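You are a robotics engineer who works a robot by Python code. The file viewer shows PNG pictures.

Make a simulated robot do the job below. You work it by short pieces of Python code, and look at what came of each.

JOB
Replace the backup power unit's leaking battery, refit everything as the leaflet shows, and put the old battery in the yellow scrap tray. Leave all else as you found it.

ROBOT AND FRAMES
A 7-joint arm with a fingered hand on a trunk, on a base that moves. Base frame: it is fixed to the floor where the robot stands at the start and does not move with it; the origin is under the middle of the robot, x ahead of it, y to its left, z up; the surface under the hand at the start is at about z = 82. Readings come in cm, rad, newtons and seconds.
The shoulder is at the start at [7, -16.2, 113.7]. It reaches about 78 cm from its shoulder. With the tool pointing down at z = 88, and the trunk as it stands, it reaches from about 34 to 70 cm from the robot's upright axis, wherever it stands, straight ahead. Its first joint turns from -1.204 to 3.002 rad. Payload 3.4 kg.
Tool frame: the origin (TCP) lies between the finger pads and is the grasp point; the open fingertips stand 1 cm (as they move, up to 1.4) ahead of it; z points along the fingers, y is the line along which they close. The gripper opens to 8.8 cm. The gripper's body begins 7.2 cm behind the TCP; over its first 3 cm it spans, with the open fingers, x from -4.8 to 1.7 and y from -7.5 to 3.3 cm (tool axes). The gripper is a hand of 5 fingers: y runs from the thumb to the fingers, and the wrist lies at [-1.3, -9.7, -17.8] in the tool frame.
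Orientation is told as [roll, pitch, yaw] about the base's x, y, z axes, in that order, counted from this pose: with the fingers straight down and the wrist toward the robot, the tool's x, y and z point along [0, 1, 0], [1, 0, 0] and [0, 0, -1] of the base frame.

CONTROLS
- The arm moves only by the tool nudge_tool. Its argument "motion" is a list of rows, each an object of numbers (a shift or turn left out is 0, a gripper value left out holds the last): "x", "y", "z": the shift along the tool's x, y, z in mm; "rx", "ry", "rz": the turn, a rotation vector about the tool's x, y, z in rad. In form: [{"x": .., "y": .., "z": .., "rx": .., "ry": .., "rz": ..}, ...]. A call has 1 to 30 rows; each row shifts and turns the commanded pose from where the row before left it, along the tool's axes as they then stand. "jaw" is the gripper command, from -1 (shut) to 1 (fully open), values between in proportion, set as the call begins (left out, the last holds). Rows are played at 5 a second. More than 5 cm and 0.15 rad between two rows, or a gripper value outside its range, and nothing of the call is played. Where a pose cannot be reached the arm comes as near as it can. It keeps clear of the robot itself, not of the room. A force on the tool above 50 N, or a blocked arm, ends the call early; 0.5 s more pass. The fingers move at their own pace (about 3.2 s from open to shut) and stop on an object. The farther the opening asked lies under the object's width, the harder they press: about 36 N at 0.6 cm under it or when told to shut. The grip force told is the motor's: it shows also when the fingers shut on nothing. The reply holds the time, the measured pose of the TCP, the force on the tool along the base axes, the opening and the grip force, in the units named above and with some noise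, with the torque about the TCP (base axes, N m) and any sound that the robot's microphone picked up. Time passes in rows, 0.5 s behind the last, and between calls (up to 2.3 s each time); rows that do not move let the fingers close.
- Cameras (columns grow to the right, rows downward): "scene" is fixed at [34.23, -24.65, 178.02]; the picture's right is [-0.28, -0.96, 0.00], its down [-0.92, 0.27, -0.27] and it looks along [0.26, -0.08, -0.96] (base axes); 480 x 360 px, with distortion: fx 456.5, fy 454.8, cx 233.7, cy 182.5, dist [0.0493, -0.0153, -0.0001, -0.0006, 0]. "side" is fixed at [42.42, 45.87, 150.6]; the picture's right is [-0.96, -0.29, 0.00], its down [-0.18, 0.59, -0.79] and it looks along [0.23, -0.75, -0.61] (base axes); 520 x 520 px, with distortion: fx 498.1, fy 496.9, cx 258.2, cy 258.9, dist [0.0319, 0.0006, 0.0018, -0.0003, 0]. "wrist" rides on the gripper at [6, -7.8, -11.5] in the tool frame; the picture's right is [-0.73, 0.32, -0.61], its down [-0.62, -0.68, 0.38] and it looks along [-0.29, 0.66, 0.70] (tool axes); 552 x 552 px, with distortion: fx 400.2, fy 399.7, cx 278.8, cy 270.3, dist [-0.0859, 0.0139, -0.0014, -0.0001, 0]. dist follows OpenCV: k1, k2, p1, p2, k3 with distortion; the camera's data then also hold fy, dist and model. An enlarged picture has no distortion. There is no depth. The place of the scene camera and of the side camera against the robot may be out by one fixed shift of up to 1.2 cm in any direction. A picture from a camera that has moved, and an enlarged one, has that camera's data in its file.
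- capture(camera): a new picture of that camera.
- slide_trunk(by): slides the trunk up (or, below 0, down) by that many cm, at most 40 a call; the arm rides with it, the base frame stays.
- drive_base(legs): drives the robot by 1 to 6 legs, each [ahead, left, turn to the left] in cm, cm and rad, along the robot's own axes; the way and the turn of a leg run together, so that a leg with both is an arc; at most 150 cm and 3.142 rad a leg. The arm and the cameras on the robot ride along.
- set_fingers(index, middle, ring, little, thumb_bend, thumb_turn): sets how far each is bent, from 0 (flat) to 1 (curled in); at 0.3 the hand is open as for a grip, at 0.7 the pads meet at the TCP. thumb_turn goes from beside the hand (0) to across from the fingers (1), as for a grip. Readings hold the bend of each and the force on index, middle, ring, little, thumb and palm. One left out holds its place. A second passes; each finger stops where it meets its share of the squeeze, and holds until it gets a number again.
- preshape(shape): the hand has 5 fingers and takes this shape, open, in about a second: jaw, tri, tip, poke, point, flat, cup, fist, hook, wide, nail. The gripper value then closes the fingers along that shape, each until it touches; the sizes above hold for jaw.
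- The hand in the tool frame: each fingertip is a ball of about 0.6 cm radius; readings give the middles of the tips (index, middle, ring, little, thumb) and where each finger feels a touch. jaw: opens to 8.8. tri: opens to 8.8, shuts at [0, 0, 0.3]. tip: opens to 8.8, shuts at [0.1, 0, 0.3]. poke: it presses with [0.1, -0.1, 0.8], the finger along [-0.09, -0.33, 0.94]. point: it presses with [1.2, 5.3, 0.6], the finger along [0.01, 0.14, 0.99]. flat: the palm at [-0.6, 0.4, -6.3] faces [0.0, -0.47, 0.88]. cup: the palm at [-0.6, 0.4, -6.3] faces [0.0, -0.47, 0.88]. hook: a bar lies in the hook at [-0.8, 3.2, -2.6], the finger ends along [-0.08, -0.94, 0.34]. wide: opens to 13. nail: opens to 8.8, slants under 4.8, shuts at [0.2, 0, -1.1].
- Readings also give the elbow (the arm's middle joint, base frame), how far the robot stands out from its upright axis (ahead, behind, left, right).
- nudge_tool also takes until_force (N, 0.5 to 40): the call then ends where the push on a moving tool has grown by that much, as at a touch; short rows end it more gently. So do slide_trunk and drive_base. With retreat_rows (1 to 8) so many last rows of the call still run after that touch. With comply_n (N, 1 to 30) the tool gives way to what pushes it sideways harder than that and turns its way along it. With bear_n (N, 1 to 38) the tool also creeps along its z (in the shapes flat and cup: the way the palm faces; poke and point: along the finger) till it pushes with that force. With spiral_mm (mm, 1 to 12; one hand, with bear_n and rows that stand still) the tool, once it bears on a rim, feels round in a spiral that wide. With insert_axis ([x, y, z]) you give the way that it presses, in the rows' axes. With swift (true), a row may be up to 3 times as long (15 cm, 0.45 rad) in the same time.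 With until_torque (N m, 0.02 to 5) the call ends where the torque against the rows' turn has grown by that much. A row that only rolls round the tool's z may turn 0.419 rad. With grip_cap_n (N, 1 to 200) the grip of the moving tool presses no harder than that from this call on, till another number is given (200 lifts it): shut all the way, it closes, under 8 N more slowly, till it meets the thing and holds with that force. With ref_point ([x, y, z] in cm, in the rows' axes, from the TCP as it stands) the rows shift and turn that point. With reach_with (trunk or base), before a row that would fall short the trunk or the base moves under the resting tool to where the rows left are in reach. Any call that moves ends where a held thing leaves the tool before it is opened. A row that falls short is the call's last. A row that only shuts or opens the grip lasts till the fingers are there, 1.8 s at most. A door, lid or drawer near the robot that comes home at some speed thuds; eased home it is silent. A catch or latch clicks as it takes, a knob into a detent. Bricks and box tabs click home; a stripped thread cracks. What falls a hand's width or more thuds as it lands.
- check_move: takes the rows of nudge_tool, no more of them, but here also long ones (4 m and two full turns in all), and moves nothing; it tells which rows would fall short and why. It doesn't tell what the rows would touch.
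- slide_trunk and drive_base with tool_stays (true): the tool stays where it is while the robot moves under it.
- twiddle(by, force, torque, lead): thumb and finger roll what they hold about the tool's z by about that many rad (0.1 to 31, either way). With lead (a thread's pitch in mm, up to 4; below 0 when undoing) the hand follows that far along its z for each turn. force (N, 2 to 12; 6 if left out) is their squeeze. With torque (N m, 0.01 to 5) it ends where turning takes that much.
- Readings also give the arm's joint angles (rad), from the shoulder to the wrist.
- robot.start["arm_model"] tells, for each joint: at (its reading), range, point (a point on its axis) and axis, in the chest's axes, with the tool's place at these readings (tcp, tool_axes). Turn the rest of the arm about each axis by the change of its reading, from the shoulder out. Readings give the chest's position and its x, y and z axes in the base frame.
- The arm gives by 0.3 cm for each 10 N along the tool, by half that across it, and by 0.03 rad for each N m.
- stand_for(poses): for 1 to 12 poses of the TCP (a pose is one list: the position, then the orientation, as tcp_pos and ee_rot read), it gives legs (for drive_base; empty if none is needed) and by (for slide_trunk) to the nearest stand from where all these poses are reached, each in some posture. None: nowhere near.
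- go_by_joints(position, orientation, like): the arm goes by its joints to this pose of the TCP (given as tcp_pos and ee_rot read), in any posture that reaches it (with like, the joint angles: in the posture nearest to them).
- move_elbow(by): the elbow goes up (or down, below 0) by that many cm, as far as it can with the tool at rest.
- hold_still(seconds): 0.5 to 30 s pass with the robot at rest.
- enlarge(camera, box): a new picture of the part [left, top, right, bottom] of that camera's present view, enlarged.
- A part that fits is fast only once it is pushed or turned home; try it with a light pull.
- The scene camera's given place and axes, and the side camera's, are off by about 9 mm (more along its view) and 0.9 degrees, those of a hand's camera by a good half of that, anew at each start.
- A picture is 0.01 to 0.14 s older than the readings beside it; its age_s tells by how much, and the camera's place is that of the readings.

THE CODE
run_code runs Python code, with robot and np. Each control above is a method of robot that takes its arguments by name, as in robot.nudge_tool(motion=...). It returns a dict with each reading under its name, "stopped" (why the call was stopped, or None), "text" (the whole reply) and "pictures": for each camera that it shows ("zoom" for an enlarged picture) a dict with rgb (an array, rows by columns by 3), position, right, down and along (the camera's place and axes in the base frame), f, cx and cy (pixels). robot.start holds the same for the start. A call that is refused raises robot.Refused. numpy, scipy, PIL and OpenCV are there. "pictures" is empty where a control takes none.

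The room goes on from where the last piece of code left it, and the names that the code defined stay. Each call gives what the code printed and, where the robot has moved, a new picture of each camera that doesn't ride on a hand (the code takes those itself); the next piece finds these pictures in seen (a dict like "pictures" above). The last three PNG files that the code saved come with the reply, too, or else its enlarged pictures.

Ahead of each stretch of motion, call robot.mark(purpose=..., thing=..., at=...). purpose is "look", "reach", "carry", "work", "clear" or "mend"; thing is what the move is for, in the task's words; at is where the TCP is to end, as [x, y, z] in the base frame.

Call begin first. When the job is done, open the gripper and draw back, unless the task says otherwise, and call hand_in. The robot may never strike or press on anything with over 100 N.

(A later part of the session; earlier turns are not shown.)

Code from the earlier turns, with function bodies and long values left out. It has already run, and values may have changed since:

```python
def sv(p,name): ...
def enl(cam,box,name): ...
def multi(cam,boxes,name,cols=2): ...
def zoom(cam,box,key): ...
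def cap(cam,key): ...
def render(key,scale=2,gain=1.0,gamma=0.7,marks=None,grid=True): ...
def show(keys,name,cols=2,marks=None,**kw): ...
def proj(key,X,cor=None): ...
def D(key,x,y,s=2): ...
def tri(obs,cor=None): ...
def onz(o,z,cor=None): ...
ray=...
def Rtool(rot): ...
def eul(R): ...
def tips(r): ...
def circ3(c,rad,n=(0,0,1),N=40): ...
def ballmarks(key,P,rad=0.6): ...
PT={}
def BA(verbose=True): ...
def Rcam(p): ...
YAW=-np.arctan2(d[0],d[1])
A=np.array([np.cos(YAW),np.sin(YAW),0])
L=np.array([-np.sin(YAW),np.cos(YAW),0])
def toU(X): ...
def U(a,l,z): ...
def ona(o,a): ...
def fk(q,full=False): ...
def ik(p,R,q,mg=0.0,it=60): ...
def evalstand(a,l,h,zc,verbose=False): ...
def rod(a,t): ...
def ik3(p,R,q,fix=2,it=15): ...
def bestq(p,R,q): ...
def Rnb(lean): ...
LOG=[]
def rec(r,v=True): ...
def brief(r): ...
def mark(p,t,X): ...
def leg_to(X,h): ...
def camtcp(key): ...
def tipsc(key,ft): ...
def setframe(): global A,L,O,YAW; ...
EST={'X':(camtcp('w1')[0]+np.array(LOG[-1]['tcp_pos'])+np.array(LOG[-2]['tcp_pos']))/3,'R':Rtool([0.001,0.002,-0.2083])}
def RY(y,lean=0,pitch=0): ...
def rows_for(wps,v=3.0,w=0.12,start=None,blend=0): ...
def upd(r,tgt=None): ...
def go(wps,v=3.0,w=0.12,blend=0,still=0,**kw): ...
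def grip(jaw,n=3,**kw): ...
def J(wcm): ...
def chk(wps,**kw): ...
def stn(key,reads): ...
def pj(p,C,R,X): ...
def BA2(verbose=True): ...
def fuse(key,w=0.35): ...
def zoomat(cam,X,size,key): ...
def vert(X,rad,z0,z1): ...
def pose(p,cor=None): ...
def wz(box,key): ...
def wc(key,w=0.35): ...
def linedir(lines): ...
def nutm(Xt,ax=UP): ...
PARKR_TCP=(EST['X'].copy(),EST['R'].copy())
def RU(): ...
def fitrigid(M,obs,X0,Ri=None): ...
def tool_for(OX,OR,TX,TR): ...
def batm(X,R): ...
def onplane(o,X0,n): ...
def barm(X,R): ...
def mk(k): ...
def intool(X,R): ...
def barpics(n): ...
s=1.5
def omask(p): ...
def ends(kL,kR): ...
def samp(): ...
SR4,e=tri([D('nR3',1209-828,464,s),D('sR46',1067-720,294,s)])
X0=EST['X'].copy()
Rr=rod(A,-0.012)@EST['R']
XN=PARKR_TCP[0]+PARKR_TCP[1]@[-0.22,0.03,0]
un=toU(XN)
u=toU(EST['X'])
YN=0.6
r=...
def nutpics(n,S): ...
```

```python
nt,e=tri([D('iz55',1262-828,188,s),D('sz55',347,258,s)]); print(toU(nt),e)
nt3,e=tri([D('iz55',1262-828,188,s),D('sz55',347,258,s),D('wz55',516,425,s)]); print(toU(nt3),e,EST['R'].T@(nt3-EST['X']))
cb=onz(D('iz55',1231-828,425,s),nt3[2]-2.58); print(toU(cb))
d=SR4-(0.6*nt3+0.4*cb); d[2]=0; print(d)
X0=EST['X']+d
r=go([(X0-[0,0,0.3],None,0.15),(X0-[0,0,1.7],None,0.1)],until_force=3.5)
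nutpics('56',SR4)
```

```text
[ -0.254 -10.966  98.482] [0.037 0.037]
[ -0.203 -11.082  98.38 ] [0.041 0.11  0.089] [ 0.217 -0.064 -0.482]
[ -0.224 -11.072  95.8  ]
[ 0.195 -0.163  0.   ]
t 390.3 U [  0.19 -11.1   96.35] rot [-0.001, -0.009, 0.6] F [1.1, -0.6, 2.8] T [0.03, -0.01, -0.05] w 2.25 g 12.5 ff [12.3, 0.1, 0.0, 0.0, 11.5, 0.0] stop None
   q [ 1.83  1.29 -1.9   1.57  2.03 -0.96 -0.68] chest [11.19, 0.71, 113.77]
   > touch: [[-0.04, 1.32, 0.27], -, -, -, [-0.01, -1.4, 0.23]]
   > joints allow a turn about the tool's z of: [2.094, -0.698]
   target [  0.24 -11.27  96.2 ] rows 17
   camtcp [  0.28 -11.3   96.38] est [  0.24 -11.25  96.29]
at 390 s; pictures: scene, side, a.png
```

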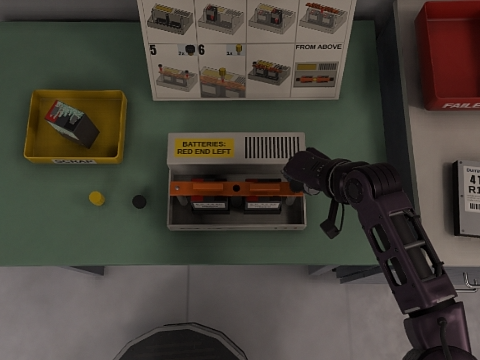

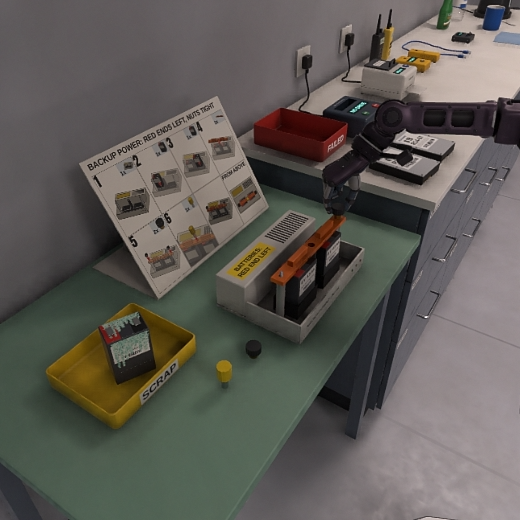

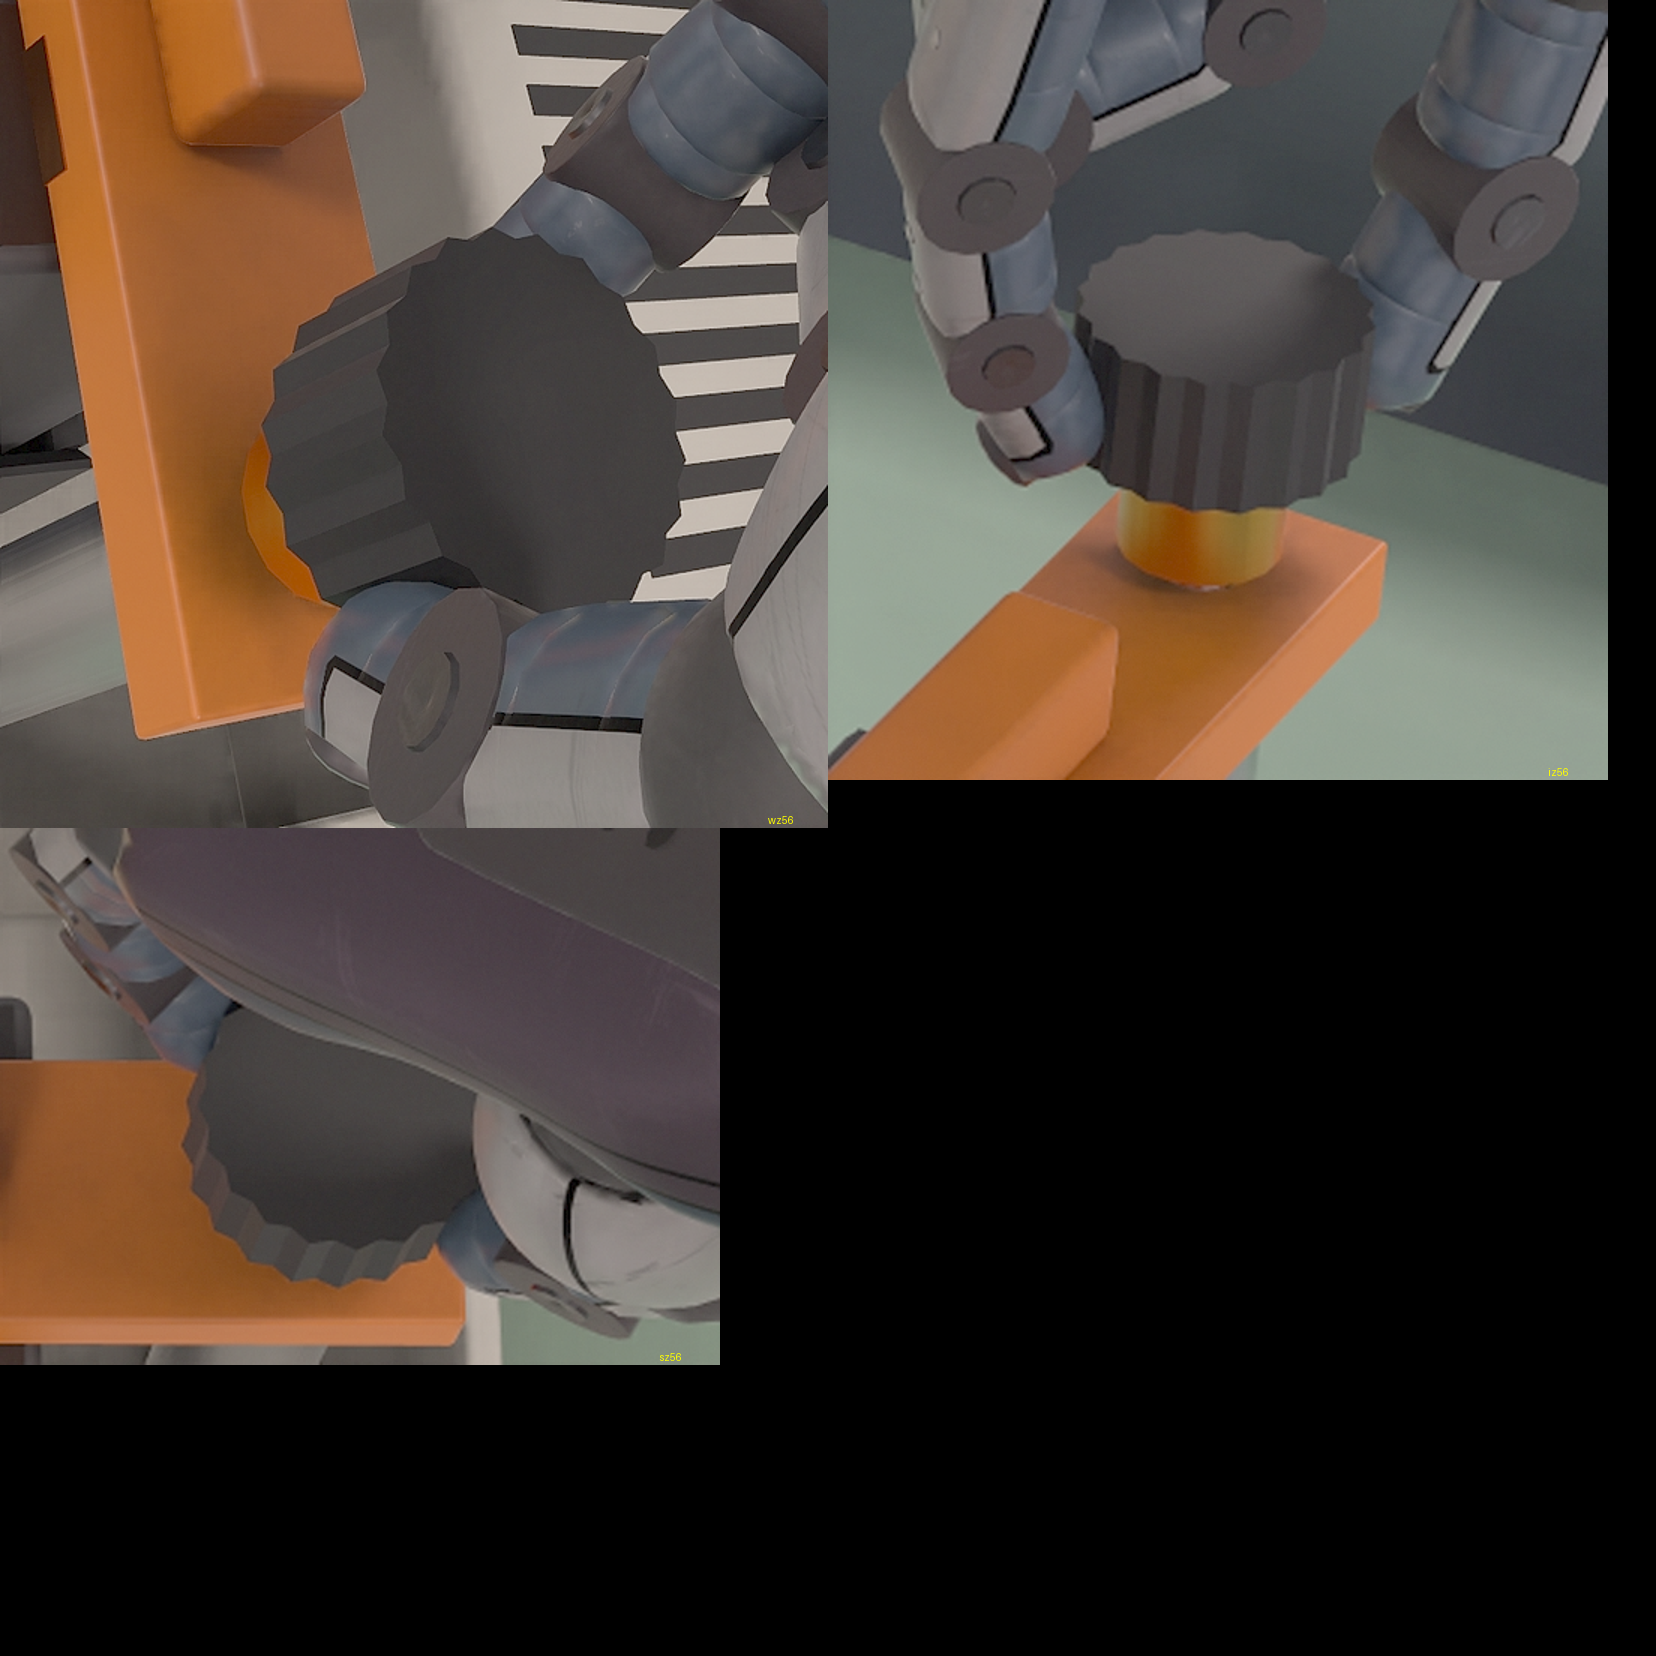

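```python
def nutz(key,x,y,S):
    C,dv=ray(*D(key,x,y,1.5)); t=((S-C)[:2]@dv[:2])/(dv[:2]@dv[:2]); return (C+t*dv)[2]
print('seated',nutz('nR0',397,1167-828,SR4),'now',nutz('iz56',1226-828,308,SR4))
mark('work','right thumb nut',np.r_[SR4[:2],96.2])
r=rec(robot.twiddle(by=24,force=8,lead=1.0,torque=0.2)); upd(r)
nutpics('57',SR4)
```

```text
seated 96.68610949833763 now 96.95601075762033
t 473.3 U [ -0.99 -11.45  95.74] rot [0.016, -0.003, 0.487] F [0.8, 0.5, -1.5] T [-0.02, 0.01, 0.02] w 3.78 g 0.1 ff [1.2, 0.0, 0.0, 0.0, 0.0, 0.0] stop the twist at the wrist rose to the torque asked for
   q [ 1.76  1.35 -1.81  1.65  1.91 -0.94 -0.5 ] chest [11.21, 0.7, 113.76]
   > mean force: [-2.89, 6.71, 0.37]
   > touch: [[-0.25, 2.24, 0.41], -, -, -, -]
   > fingers rolled: 18.989
   > strokes: 29
   > stopped: the twist at the wrist rose to the torque asked for
   camtcp [ -0.95 -11.44  96.04] est [ -0.98 -11.45  95.84]
at 473 s; pictures: scene, side, a.png
```

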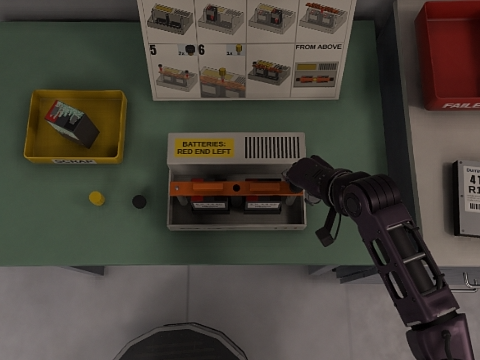

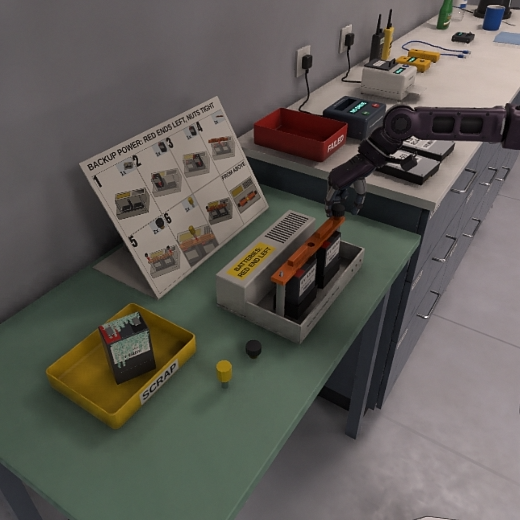

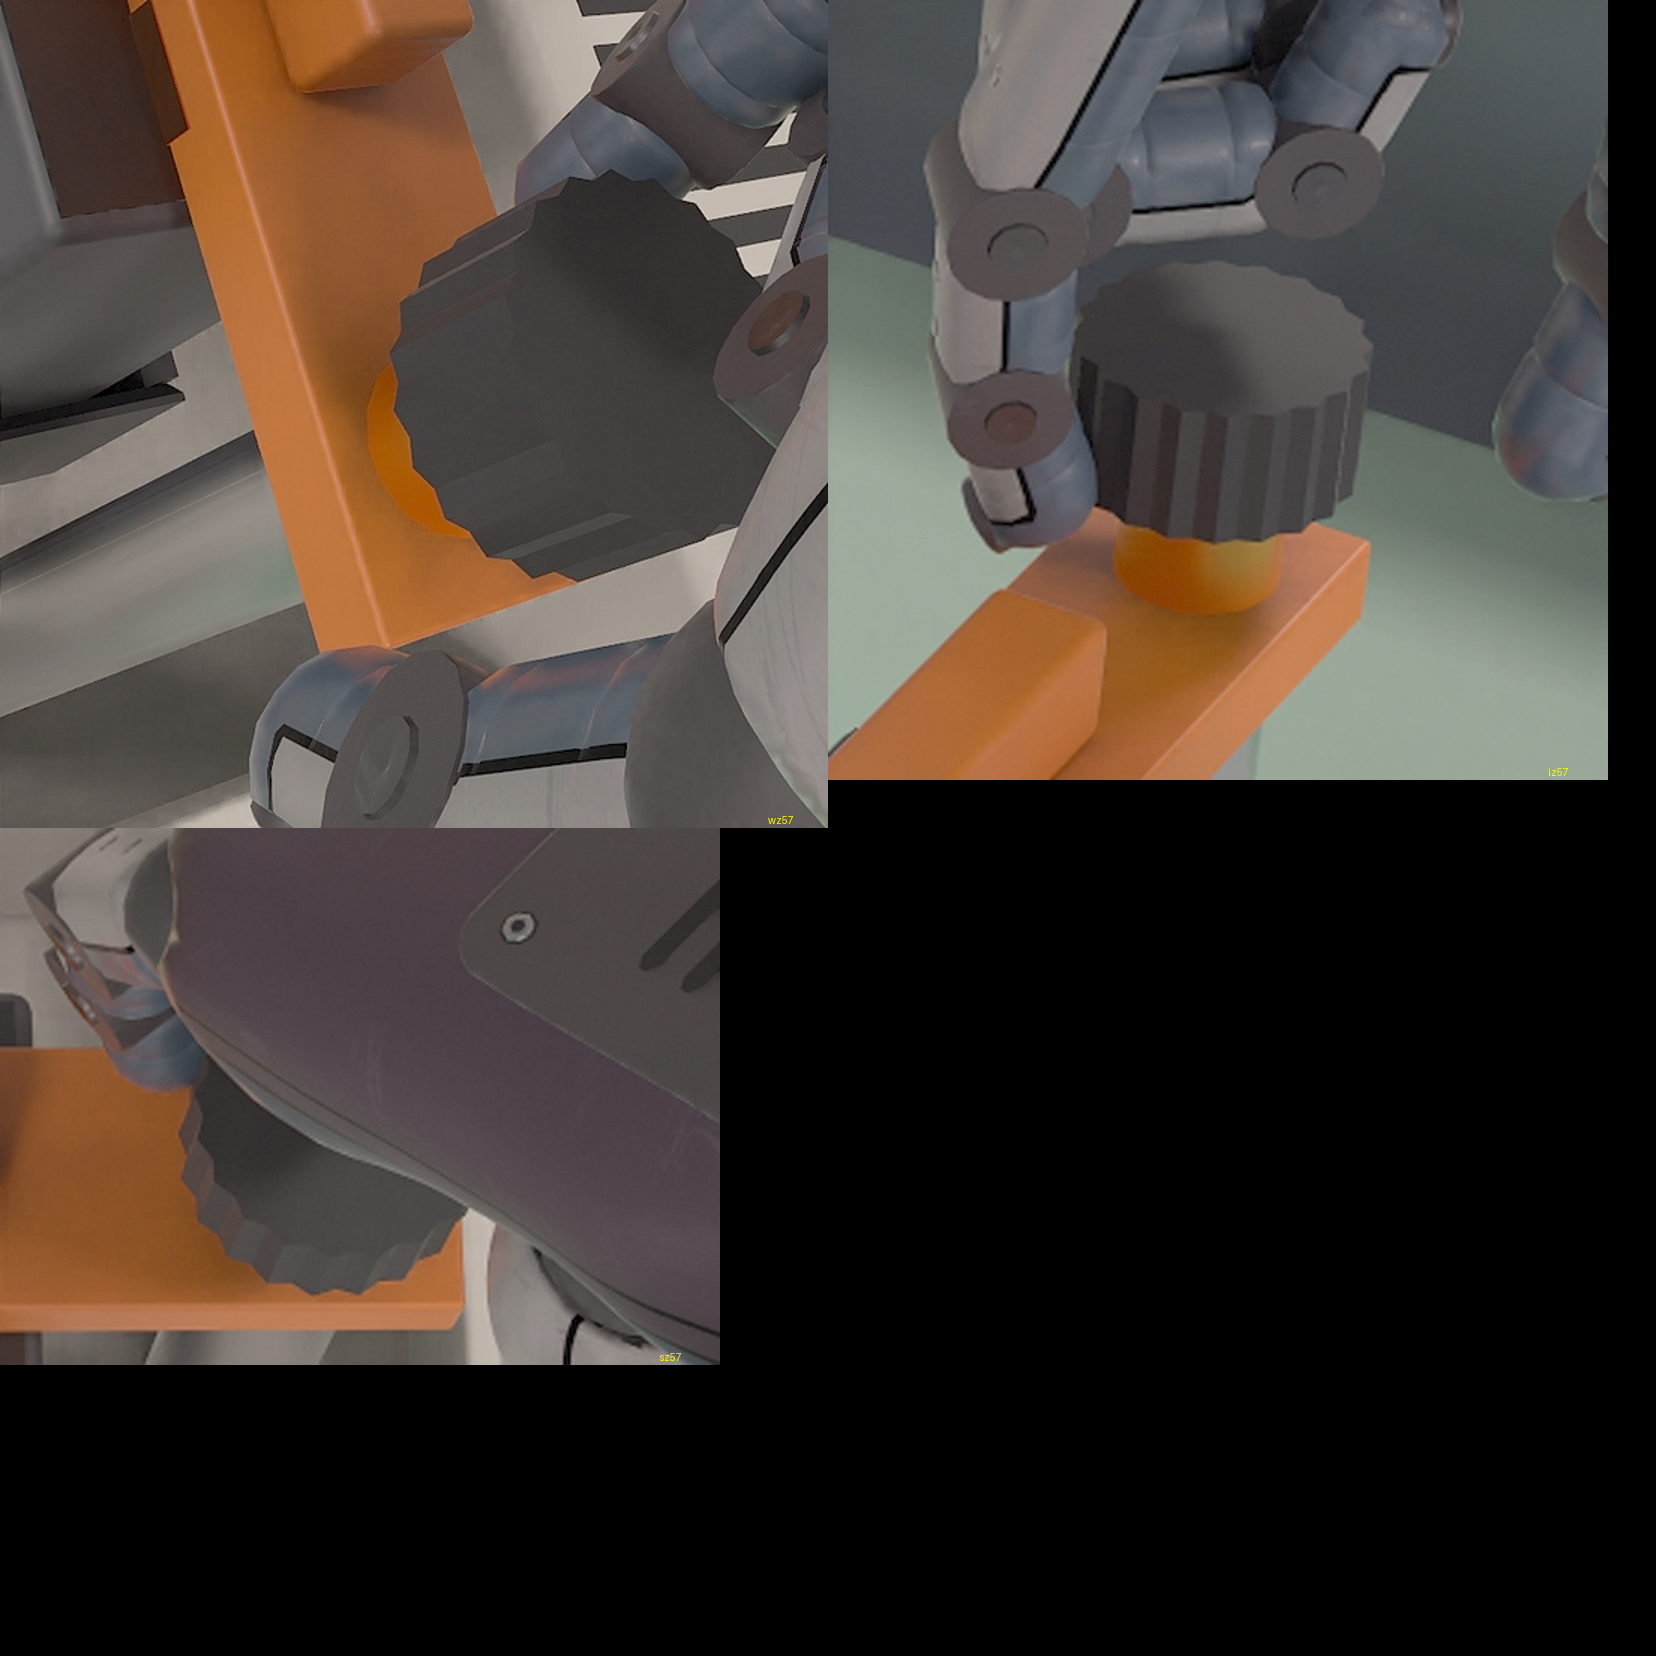

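```python
print('now',nutz('iz57',1223-828,338,SR4))
Rr=RY(0.49); Xc=np.r_[SR4[:2],96.28]+Rr@[0,0.08,0]
r=go([(Xc,Rr)],v=0.4)
r=grip(-1,n=5,grip_cap_n=22)
wc('w58'); wz([195,265,355,425],'wz58'); zoomat('side',SR4+[0,0,1],36,'iz58')
def turn(ang,step,tq):
    n=int(round(ang/step)); r=rec(robot.nudge_tool(motion=[{'rz':step}]*n,until_torque=tq,ref_point=[0,-0.08,0])); upd(r); return r
if np.linalg.norm(r['mean force'])<5:
    r=turn(0.9,0.04,0.25)
wc('w59'); wz([195,265,355,425],'wz59'); zoomat('side',SR4+[0,0,1],36,'iz59')
show(['wz58','iz58','wz59','iz59'],'a.png',scale=1.5,grid=False,gamma=0.6)
```

```text
now 96.62560340953308
t 474.4 U [ -0.08 -11.19  96.15] rot [0.007, 0.005, 0.489] F [0.3, -0.2, 0.9] T [0.0, 0.01, 0.04] w 3.31 g 0.0 ff [0.0, 0.0, 0.1, 0.0, 0.0, 0.0] stop None
   q [ 1.76  1.32 -1.8   1.63  1.9  -0.95 -0.48] chest [11.21, 0.69, 113.76]
   > joints allow a turn about the tool's z of: [2.094, -0.873]
   target [  0.08 -11.12  96.28] rows 3
t 476.4 U [ -0.22 -10.85  96.18] rot [0.007, 0.006, 0.494] F [-1.0, 7.8, -0.3] T [0.07, 0.01, 0.21] w 1.84 g 21.8 ff [25.6, 0.0, 0.1, 0.0, 17.1, 0.0] stop None
   q [ 1.76  1.32 -1.8   1.63  1.91 -0.95 -0.49] chest [11.12, 0.99, 113.75]
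   > mean force: [-0.82, 3.85, 0.06]
   > touch: [[-0.05, 1.34, 0.35], -, -, -, [-0.34, -1.45, 0.23]]
   > joints allow a turn about the tool's z of: [2.094, -0.873]
   tips [[0.09, 1.53, 0.31], [-0.71, -0.32, -4.86], [-2.08, -0.61, -5.31], [-3.13, -0.59, -5.88], [-0.17, -1.74, 0.21]]
   camtcp [ -0.28 -10.85  96.38] est [ -0.12 -10.98  96.28]
t 480.6 U [  0.55 -10.25  96.  ] rot [0.005, 0.0, -0.013] F [10.1, 4.8, -2.1] T [-0.03, -0.02, 0.01] w 1.89 g 21.8 ff [21.0, 0.0, 0.1, 0.0, 0.0, 0.0] stop stopped in row 14: the held thing left the tool; the commanded pose is now the measured one
   q [ 1.78  1.34 -1.82  1.85  1.37 -0.91  0.4 ] chest [11.38, 0.89, 113.8]
   > touch: [[0.18, 0.56, -0.1], -, -, -, -]
   > joints allow a turn about the tool's z of: [1.571, -1.222]
   > stopped in row 14: the held thing left the tool; the commanded pose is now the measured one
   camtcp [  0.7  -10.27  96.05] est [  0.61 -10.25  96.02]
at 481 s; pictures: scene, side, a.png
```

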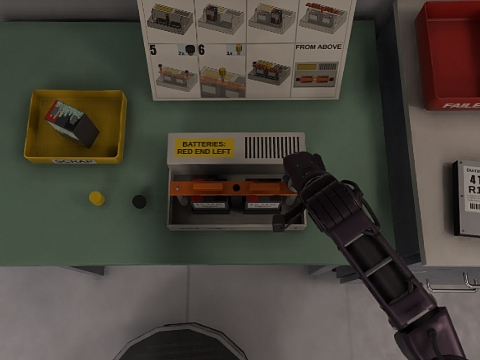

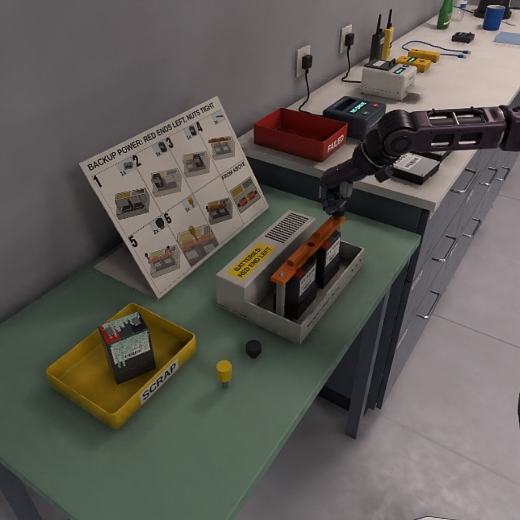

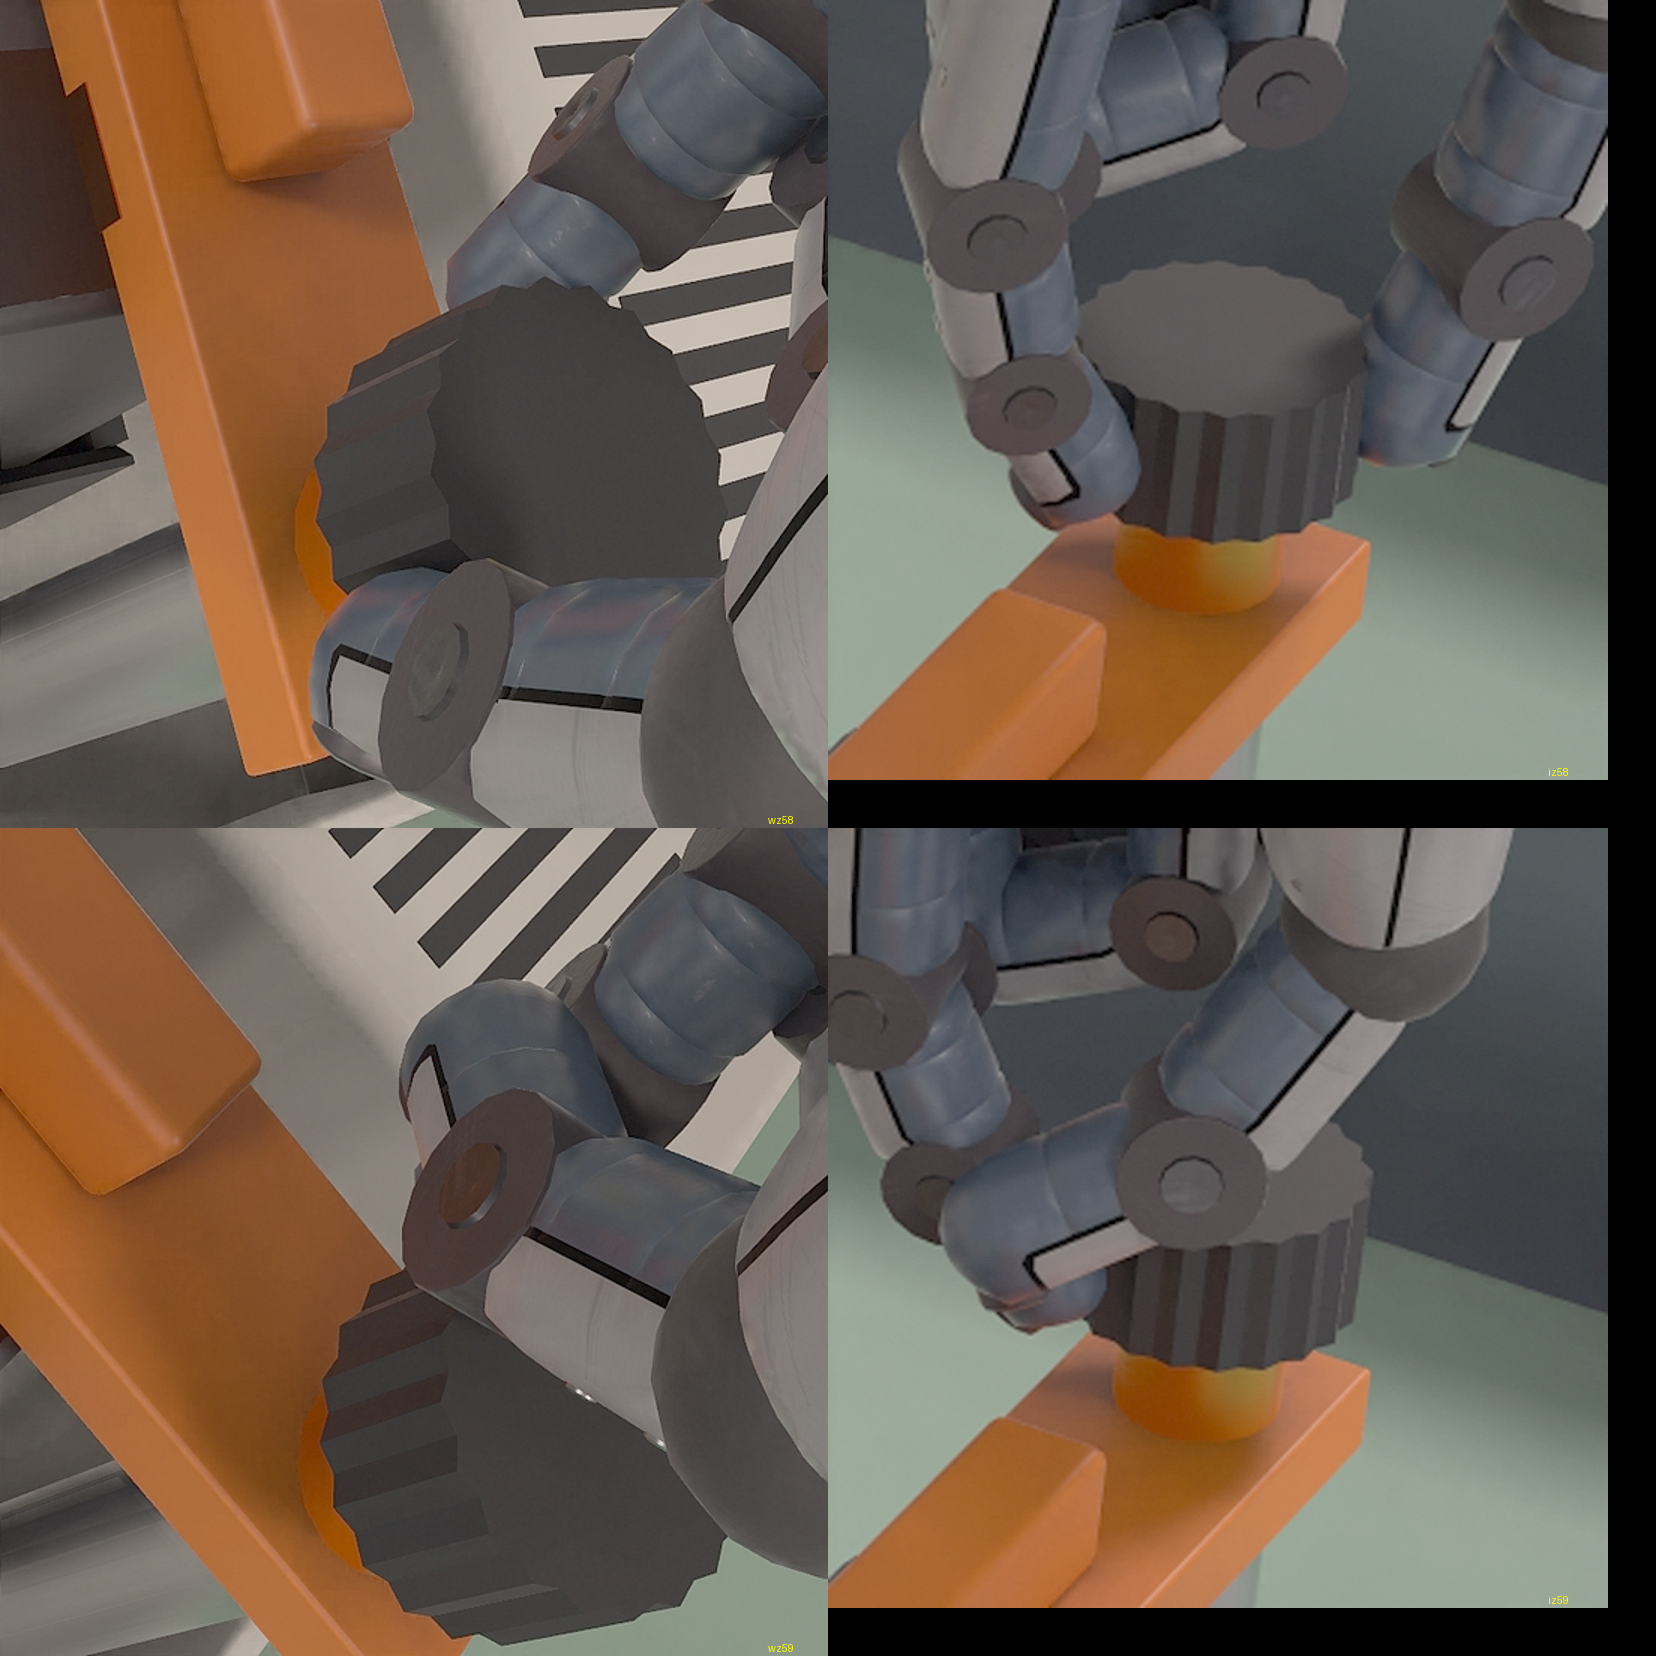

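```python
mark('mend','right thumb nut',np.r_[SR4[:2],96.3])
X0=EST['X'].copy()
r=go([(X0+0.35*L+[0,0,0.3],None,0.3),(X0+0.4*L+[0,0,2.2],None,0.7),(np.r_[SR4[:2],98.6],RY(0.1),0.7)],jaw=J(5.5))
r=rec(robot.preshape(shape='tri'),False); upd(r,(EST['X'],EST['R'])); wc('w60',0.5)
r=go([(np.r_[SR4[:2],96.3],RY(0.1))],v=0.45,jaw=J(4.2),until_force=5); print(r['fingertips'])
wc('w61'); wz([215,255,375,415],'wz61'); zoomat('side',U(0,-11.17,96),40,'nR5')
show(['w15z','wz61','nR0','nR5'],'a.png',scale=1.5,grid=False,gamma=0.6)
```

```text
t 483.4 U [ -0.17 -11.39  98.73] rot [-0.008, 0.001, 0.093] F [-0.7, 0.3, -0.1] T [0.01, -0.04, -0.02] w 5.45 g 0.0 ff [0.0, 0.1, 0.0, 0.1, 0.1, 0.0] stop None
   q [ 1.82  1.37 -1.76  1.82  1.52 -0.97  0.18] chest [11.16, 0.62, 113.74]
   > joints allow a turn about the tool's z of: [1.571, -1.047]
   target [  0.02 -11.18  98.6 ] rows 8
   camtcp [ -0.16 -11.32  98.8 ] est [ -0.12 -11.31  98.73]
t 486.1 U [  0.02 -11.26  96.05] rot [0.003, -0.002, 0.102] F [-0.9, 0.4, 0.6] T [-0.01, 0.02, 0.0] w 4.15 g 0.1 ff [0.1, 0.0, 0.0, 0.0, 0.0, 0.0] stop None
   q [ 1.76  1.37 -1.78  1.81  1.5  -0.89  0.17] chest [11.16, 0.61, 113.74]
   > joints allow a turn about the tool's z of: [1.571, -1.222]
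   target [  0.02 -11.18  96.3 ] rows 6
[[0.71, 2.71, 0.3], [-0.67, 2.6, 0.41], [-2.11, -0.39, -4.7], [-3.08, -0.73, -5.17], [0.05, -2.71, 0.32]]
   camtcp [  0.04 -11.48  96.17] est [  0.03 -11.3   96.21]
at 486 s; pictures: scene, side, a.png
```

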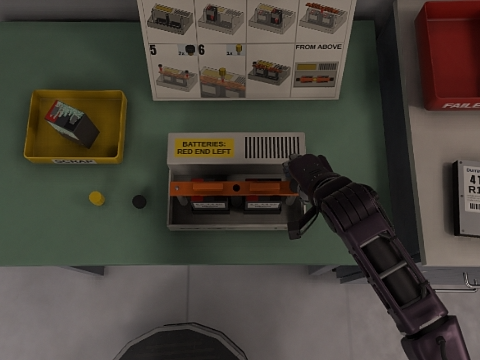

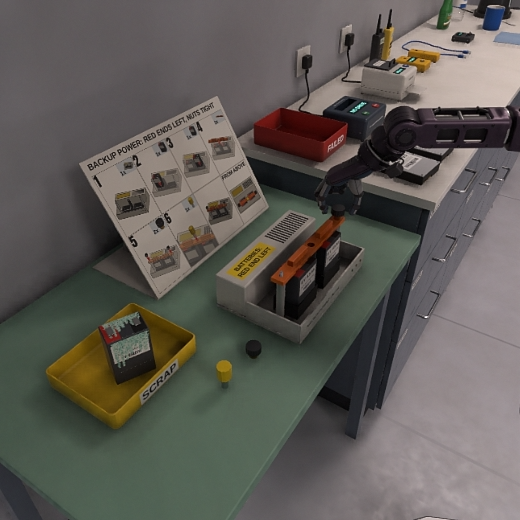

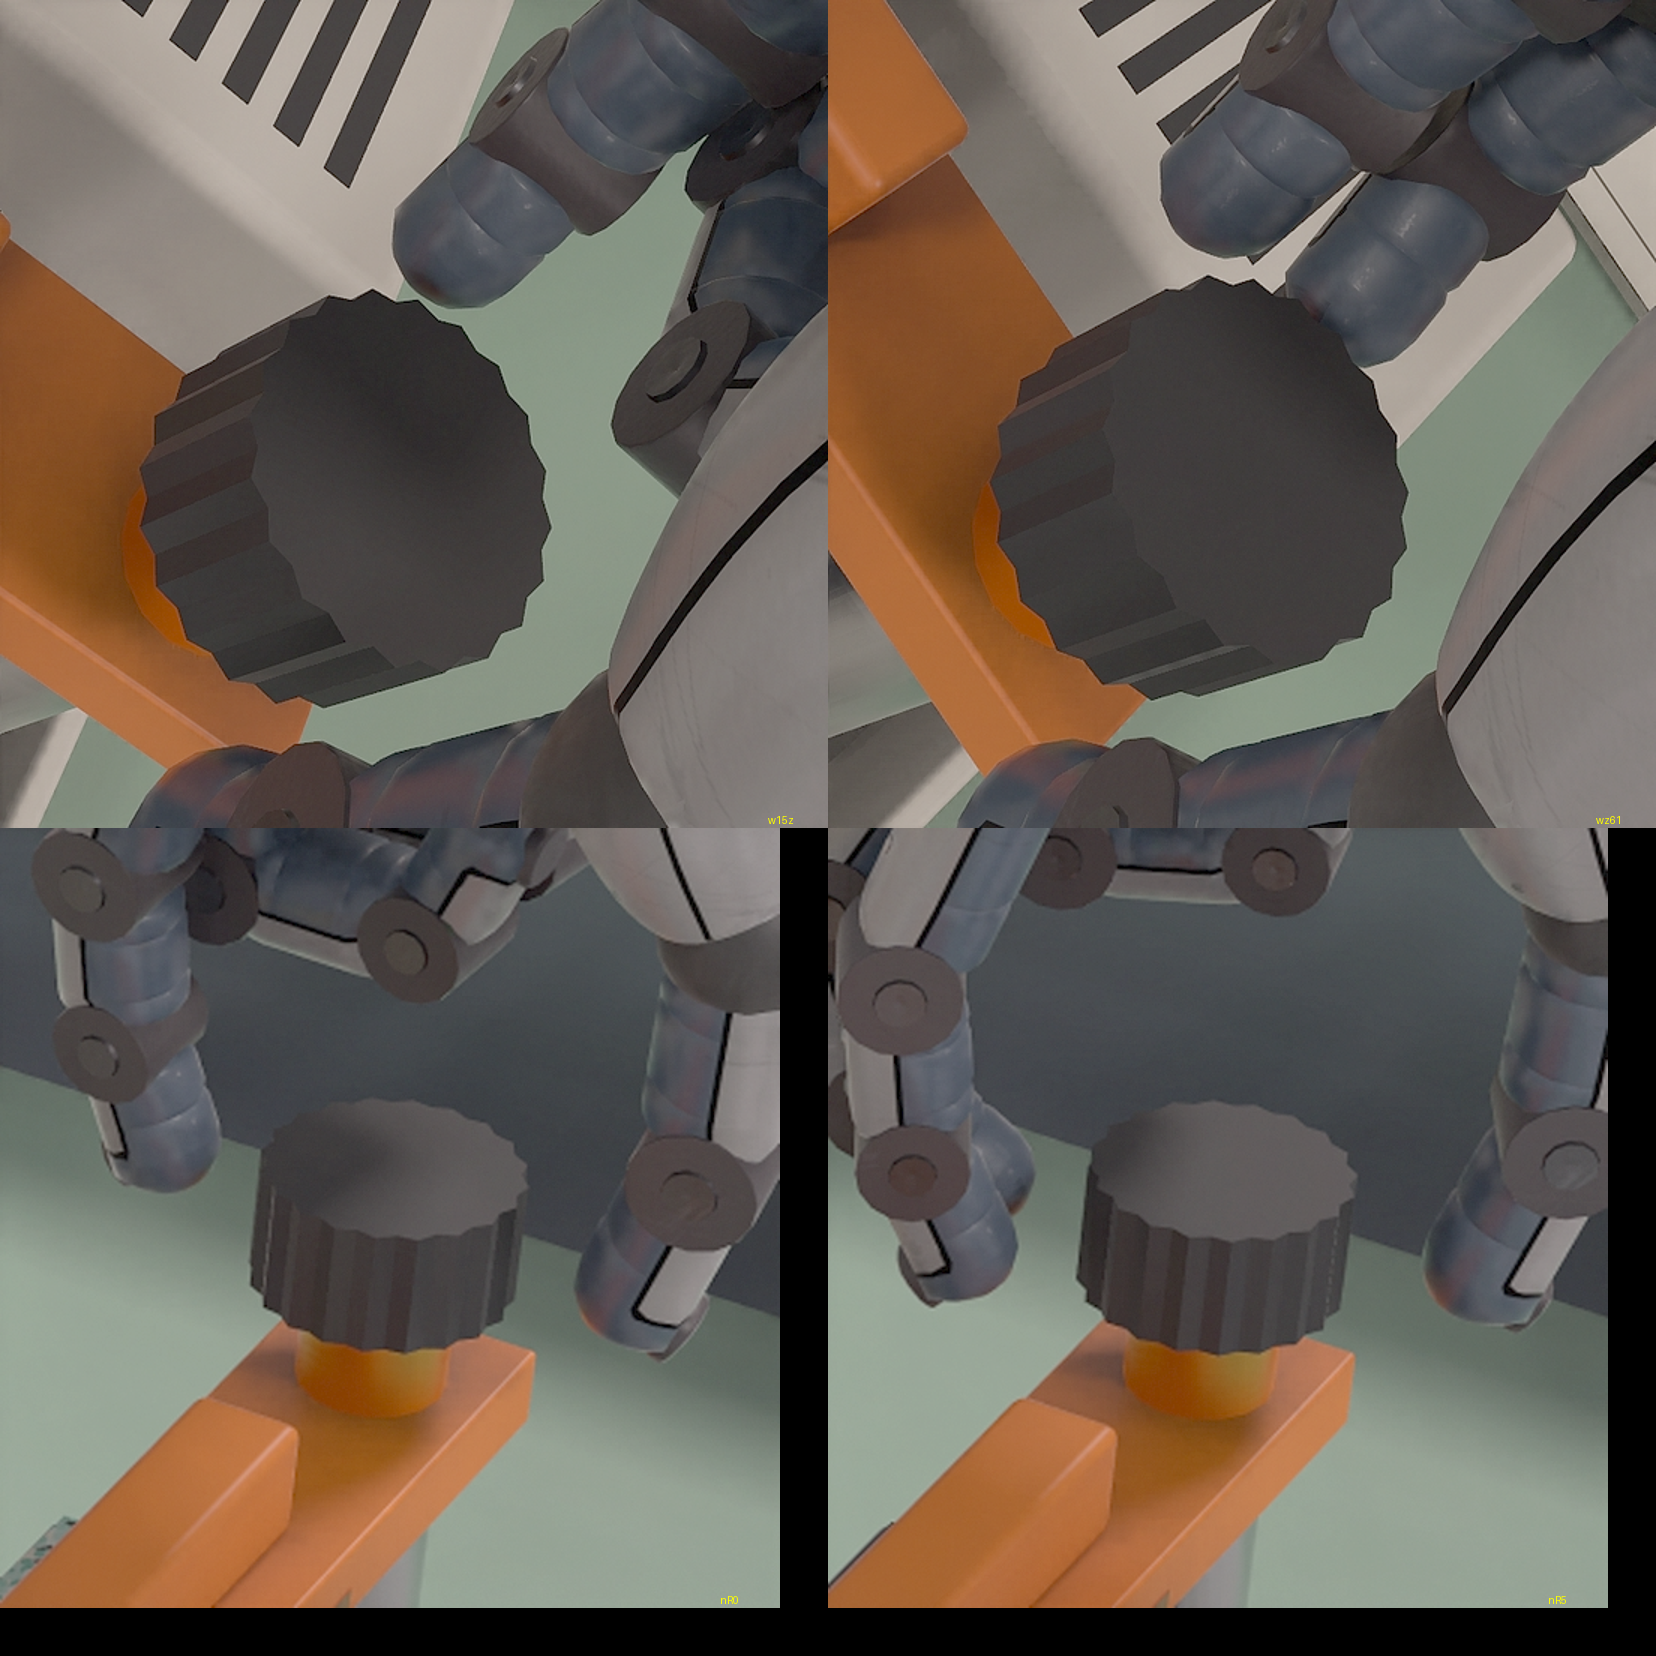

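```python
import inspect
print(toU(EST['X']), EST['R'])
```

```text
[  0.029 -11.3    96.205] [[-0.101  0.995  0.001]
 [ 0.995  0.101  0.002]
 [ 0.002  0.001 -1.   ]]
at 486 s; pictures: none, as the robot has not moved
```

```python
for i,l in enumerate(LOG):
    t=l.get('text','')
    if 'roll' in t.lower() and ('stroke' in t.lower() or 'rolled' in t.lower()):
        print(i,t[:600]); print('--')
for l in LOG[-8:]:
    print(l['text'][:420]); print('--')
nutpics('R6',SR4)
```

```text
12 time: 61.7
tcp_pos: [59.39, -20.33, 96.63]
ee_rot: [0.01, -0.013, 0.765]
force: [0.5, 0.2, 0.7]
mean force: [-0.33, -0.15, -0.48]
wrist_torque: [0.0, 0.01, 0.02]
width: 3.1
grip_force: 0.1
shape: tip
bend: [0.55, 0.94, 0.97, 0.99, 0.56, 1.0]
finger forces: [0.0, 0.0, 0.1, 0.0, 0.0, 0.1]
fingertips: [[0.05, 2.31, 0.3], [-0.7, -0.3, -4.12], [-2.05, -0.56, -4.93], [-3.05, -0.61, -5.53], [0.04, -2.3, 0.26]]
joint angles: [1.817, 0.846, -1.894, 1.792, 1.765, -0.747, -0.093]
elbow: [31.54, -42.62, 118.35]
trunk travel left (down, up): [-62.3, 31.7]
robot x, y, heading: [10.61, 0.37, -0.206]
stands o
--
14 time: 121.1
tcp_pos: [59.28, -20.09, 97.08]
ee_rot: [-0.004, -0.028, 1.643]
force: [-0.7, 0.2, -0.3]
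wrist_torque: [0.03, 0.01, -0.01]
width: 2.11
grip_force: 7.8
shape: tip
bend: [0.6, 1.0, 1.0, 1.0, 0.59, 1.0]
finger forces: [7.9, 0.1, 0.0, 0.0, 7.9, 0.1]
fingertips: [[0.01, 1.56, 0.35], [-0.71, -0.23, -4.95], [-2.12, -0.46, -5.48], [-3.17, -0.46, -5.91], [0.08, -1.92, 0.11]]
touch: [[0.0, 1.24, 0.29], -, -, -, [0.18, -1.46, 0.25]]
joint angles: [1.712, 0.654, -1.784, 1.325, 2.363, -1.262, -1.337]
elbow: [36.57, -38.75, 117.1]
trunk travel left (down, up): [-62.3, 31.7]
robot x, y, heading: 
--
20 time: 198.5
tcp_pos: [53.41, -41.78, 96.71]
ee_rot: [0.022, -0.004, 0.935]
force: [-0.9, 1.0, -0.6]
mean force: [0.35, -0.18, -0.41]
wrist_torque: [-0.01, -0.04, 0.0]
width: 2.88
grip_force: 0.0
shape: tip
bend: [0.55, 0.94, 0.97, 0.98, 0.56, 1.0]
finger forces: [0.0, 0.0, 0.1, 0.0, 0.0, 0.0]
fingertips: [[0.02, 2.11, 0.38], [-0.73, -0.35, -4.16], [-2.05, -0.63, -4.86], [-3.09, -0.73, -5.38], [0.06, -2.24, 0.2]]
joint angles: [1.782, 1.173, -1.852, 1.368, 2.246, -1.173, -1.094]
elbow: [22.62, -46.72, 116.04]
trunk travel left (down, up): [-62.4, 31.6]
robot x, y, heading: [10.61, 0.37, -0.206]
--
22 time: 254.6
tcp_pos: [53.44, -41.74, 97.1]
ee_rot: [0.005, -0.02, 1.089]
force: [-0.7, 0.2, -0.6]
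wrist_torque: [0.02, 0.02, 0.01]
width: 2.25
grip_force: 8.1
shape: tip
bend: [0.59, 1.0, 1.0, 1.0, 0.61, 1.0]
finger forces: [8.1, 0.0, 0.0, 0.1, 8.8, 0.0]
fingertips: [[0.06, 1.75, 0.36], [-0.7, -0.22, -4.95], [-2.08, -0.39, -5.46], [-3.15, -0.57, -5.82], [-0.01, -1.89, 0.35]]
touch: [[0.02, 1.32, 0.28], -, -, -, [0.04, -1.42, 0.34]]
joint angles: [1.733, 1.134, -1.785, 1.286, 2.283, -1.286, -1.26]
elbow: [24.02, -46.64, 115.58]
trunk travel left (down, up): [-62.4, 31.6]
robot x, y, heading: [1
--
84 time: 473.3
tcp_pos: [52.18, -41.75, 95.74]
ee_rot: [0.016, -0.003, 0.487]
force: [0.8, 0.5, -1.5]
mean force: [-2.89, 6.71, 0.37]
wrist_torque: [-0.02, 0.01, 0.02]
width: 3.78
grip_force: 0.1
shape: tip
bend: [0.5, 0.93, 0.95, 0.97, 0.54, 1.0]
finger forces: [1.2, 0.0, 0.0, 0.0, 0.0, 0.0]
fingertips: [[-0.19, 2.66, 0.41], [-0.72, -0.44, -4.06], [-2.18, -0.57, -4.66], [-3.06, -0.6, -5.37], [0.01, -2.47, 0.31]]
touch: [[-0.25, 2.24, 0.41], -, -, -, -]
joint angles: [1.761, 1.353, -1.806, 1.653, 1.913, -0.937, -0.496]
elbow: [18.24, -47.13, 115.1]
trunk travel left (down, up): [-62.4, 31.6]
robo
--
time: 390.3
tcp_pos: [53.41, -41.74, 96.35]
ee_rot: [-0.001, -0.009, 0.6]
force: [1.1, -0.6, 2.8]
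wrist_torque: [0.03, -0.01, -0.05]
width: 2.25
grip_force: 12.5
shape: tip
bend: [0.6, 1.0, 1.0, 1.0, 0.6, 1.0]
finger forces: [12.3, 0.1, 0.0, 0.0, 11.5, 0.0]
fingertips: [[-0.02, 1.6, 0.3], [-0.67, -0.18, -4.89], [-2.08, -0.43, -5.53], [-3.07, -0.46, -5.87], [-0.03, -1.75, 0.23]]
touch: [[-0.04, 1.32, 0.27], -, -, -, [
--
time: 473.3
tcp_pos: [52.18, -41.75, 95.74]
ee_rot: [0.016, -0.003, 0.487]
force: [0.8, 0.5, -1.5]
mean force: [-2.89, 6.71, 0.37]
wrist_torque: [-0.02, 0.01, 0.02]
width: 3.78
grip_force: 0.1
shape: tip
bend: [0.5, 0.93, 0.95, 0.97, 0.54, 1.0]
finger forces: [1.2, 0.0, 0.0, 0.0, 0.0, 0.0]
fingertips: [[-0.19, 2.66, 0.41], [-0.72, -0.44, -4.06], [-2.18, -0.57, -4.66], [-3.06, -0.6, -5.37], [0.01, -2.47, 0.31]]
touch:
--
time: 474.4
tcp_pos: [53.13, -41.75, 96.15]
ee_rot: [0.007, 0.005, 0.489]
force: [0.3, -0.2, 0.9]
wrist_torque: [0.0, 0.01, 0.04]
width: 3.31
grip_force: 0.0
shape: tip
bend: [0.57, 0.93, 0.95, 0.96, 0.54, 1.0]
finger forces: [0.0, 0.0, 0.1, 0.0, 0.0, 0.0]
fingertips: [[-0.01, 2.04, 0.27], [-0.72, -0.44, -4.06], [-2.18, -0.57, -4.66], [-3.11, -0.68, -5.2], [0.01, -2.47, 0.31]]
joint angles: [1.765, 1.323, -1.799, 1.6
--
time: 476.4
tcp_pos: [53.09, -41.39, 96.18]
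ee_rot: [0.007, 0.006, 0.494]
force: [-1.0, 7.8, -0.3]
mean force: [-0.82, 3.85, 0.06]
wrist_torque: [0.07, 0.01, 0.21]
width: 1.84
grip_force: 21.8
shape: tip
bend: [0.61, 1.0, 1.0, 1.0, 0.6, 1.0]
finger forces: [25.6, 0.0, 0.1, 0.0, 17.1, 0.0]
fingertips: [[0.09, 1.53, 0.31], [-0.71, -0.32, -4.86], [-2.08, -0.61, -5.31], [-3.13, -0.59, -5.88], [-0.17, -1.74, 0.21]]
touch:
--
time: 480.6
tcp_pos: [54.0, -41.02, 96.0]
ee_rot: [0.005, 0.0, -0.013]
force: [10.1, 4.8, -2.1]
wrist_torque: [-0.03, -0.02, 0.01]
width: 1.89
grip_force: 21.8
shape: tip
bend: [0.71, 1.0, 1.0, 1.0, 0.81, 1.0]
finger forces: [21.0, 0.0, 0.1, 0.0, 0.0, 0.0]
fingertips: [[0.19, 0.62, 0.13], [-0.69, -0.22, -4.91], [-2.16, -0.37, -5.47], [-3.13, -0.34, -5.89], [0.91, 0.95, -0.75]]
touch: [[0.18, 0.56, -0.1], -, -, -, -]

--
time: 483.4
tcp_pos: [52.99, -41.92, 98.73]
ee_rot: [-0.008, 0.001, 0.093]
force: [-0.7, 0.3, -0.1]
wrist_torque: [0.01, -0.04, -0.02]
width: 5.45
grip_force: 0.0
shape: tip
bend: [0.45, 0.93, 0.95, 0.96, 0.44, 1.0]
finger forces: [0.0, 0.1, 0.0, 0.1, 0.1, 0.0]
fingertips: [[-0.03, 3.42, 0.34], [-0.81, -0.3, -3.98], [-2.11, -0.58, -4.6], [-3.08, -0.73, -5.17], [0.03, -3.37, 0.16]]
joint angles: [1.82, 1.374, -1.765, 
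--
time: 484.3
tcp_pos: [52.98, -41.93, 98.72]
ee_rot: [-0.005, -0.001, 0.092]
force: [-0.5, -0.2, 0.0]
wrist_torque: [0.0, -0.01, 0.0]
width: 7.87
grip_force: 0.0
shape: tri
bend: [0.32, 0.33, 0.95, 0.96, 0.35, 0.98]
finger forces: [0.0, 0.0, 0.1, 0.0, 0.0, 0.0]
fingertips: [[0.62, 4.86, 0.24], [-0.76, 4.71, 0.29], [-2.11, -0.58, -4.6], [-3.08, -0.73, -5.17], [-0.03, -4.88, 0.14]]
joint angles: [1.82, 1.374, -1.765, 1.
--
time: 486.1
tcp_pos: [53.21, -41.85, 96.05]
ee_rot: [0.003, -0.002, 0.102]
force: [-0.9, 0.4, 0.6]
wrist_torque: [-0.01, 0.02, 0.0]
width: 4.15
grip_force: 0.1
shape: tri
bend: [0.51, 0.52, 0.95, 0.96, 0.51, 1.0]
finger forces: [0.1, 0.0, 0.0, 0.0, 0.0, 0.0]
fingertips: [[0.71, 2.71, 0.3], [-0.67, 2.6, 0.41], [-2.11, -0.39, -4.7], [-3.08, -0.73, -5.17], [0.05, -2.71, 0.32]]
joint angles: [1.759, 1.37, -1.784, 1.806, 
--
   camtcp [  0.04 -11.48  96.17] est [  0.03 -11.36  96.19]
at 486 s; pictures: a.png
```

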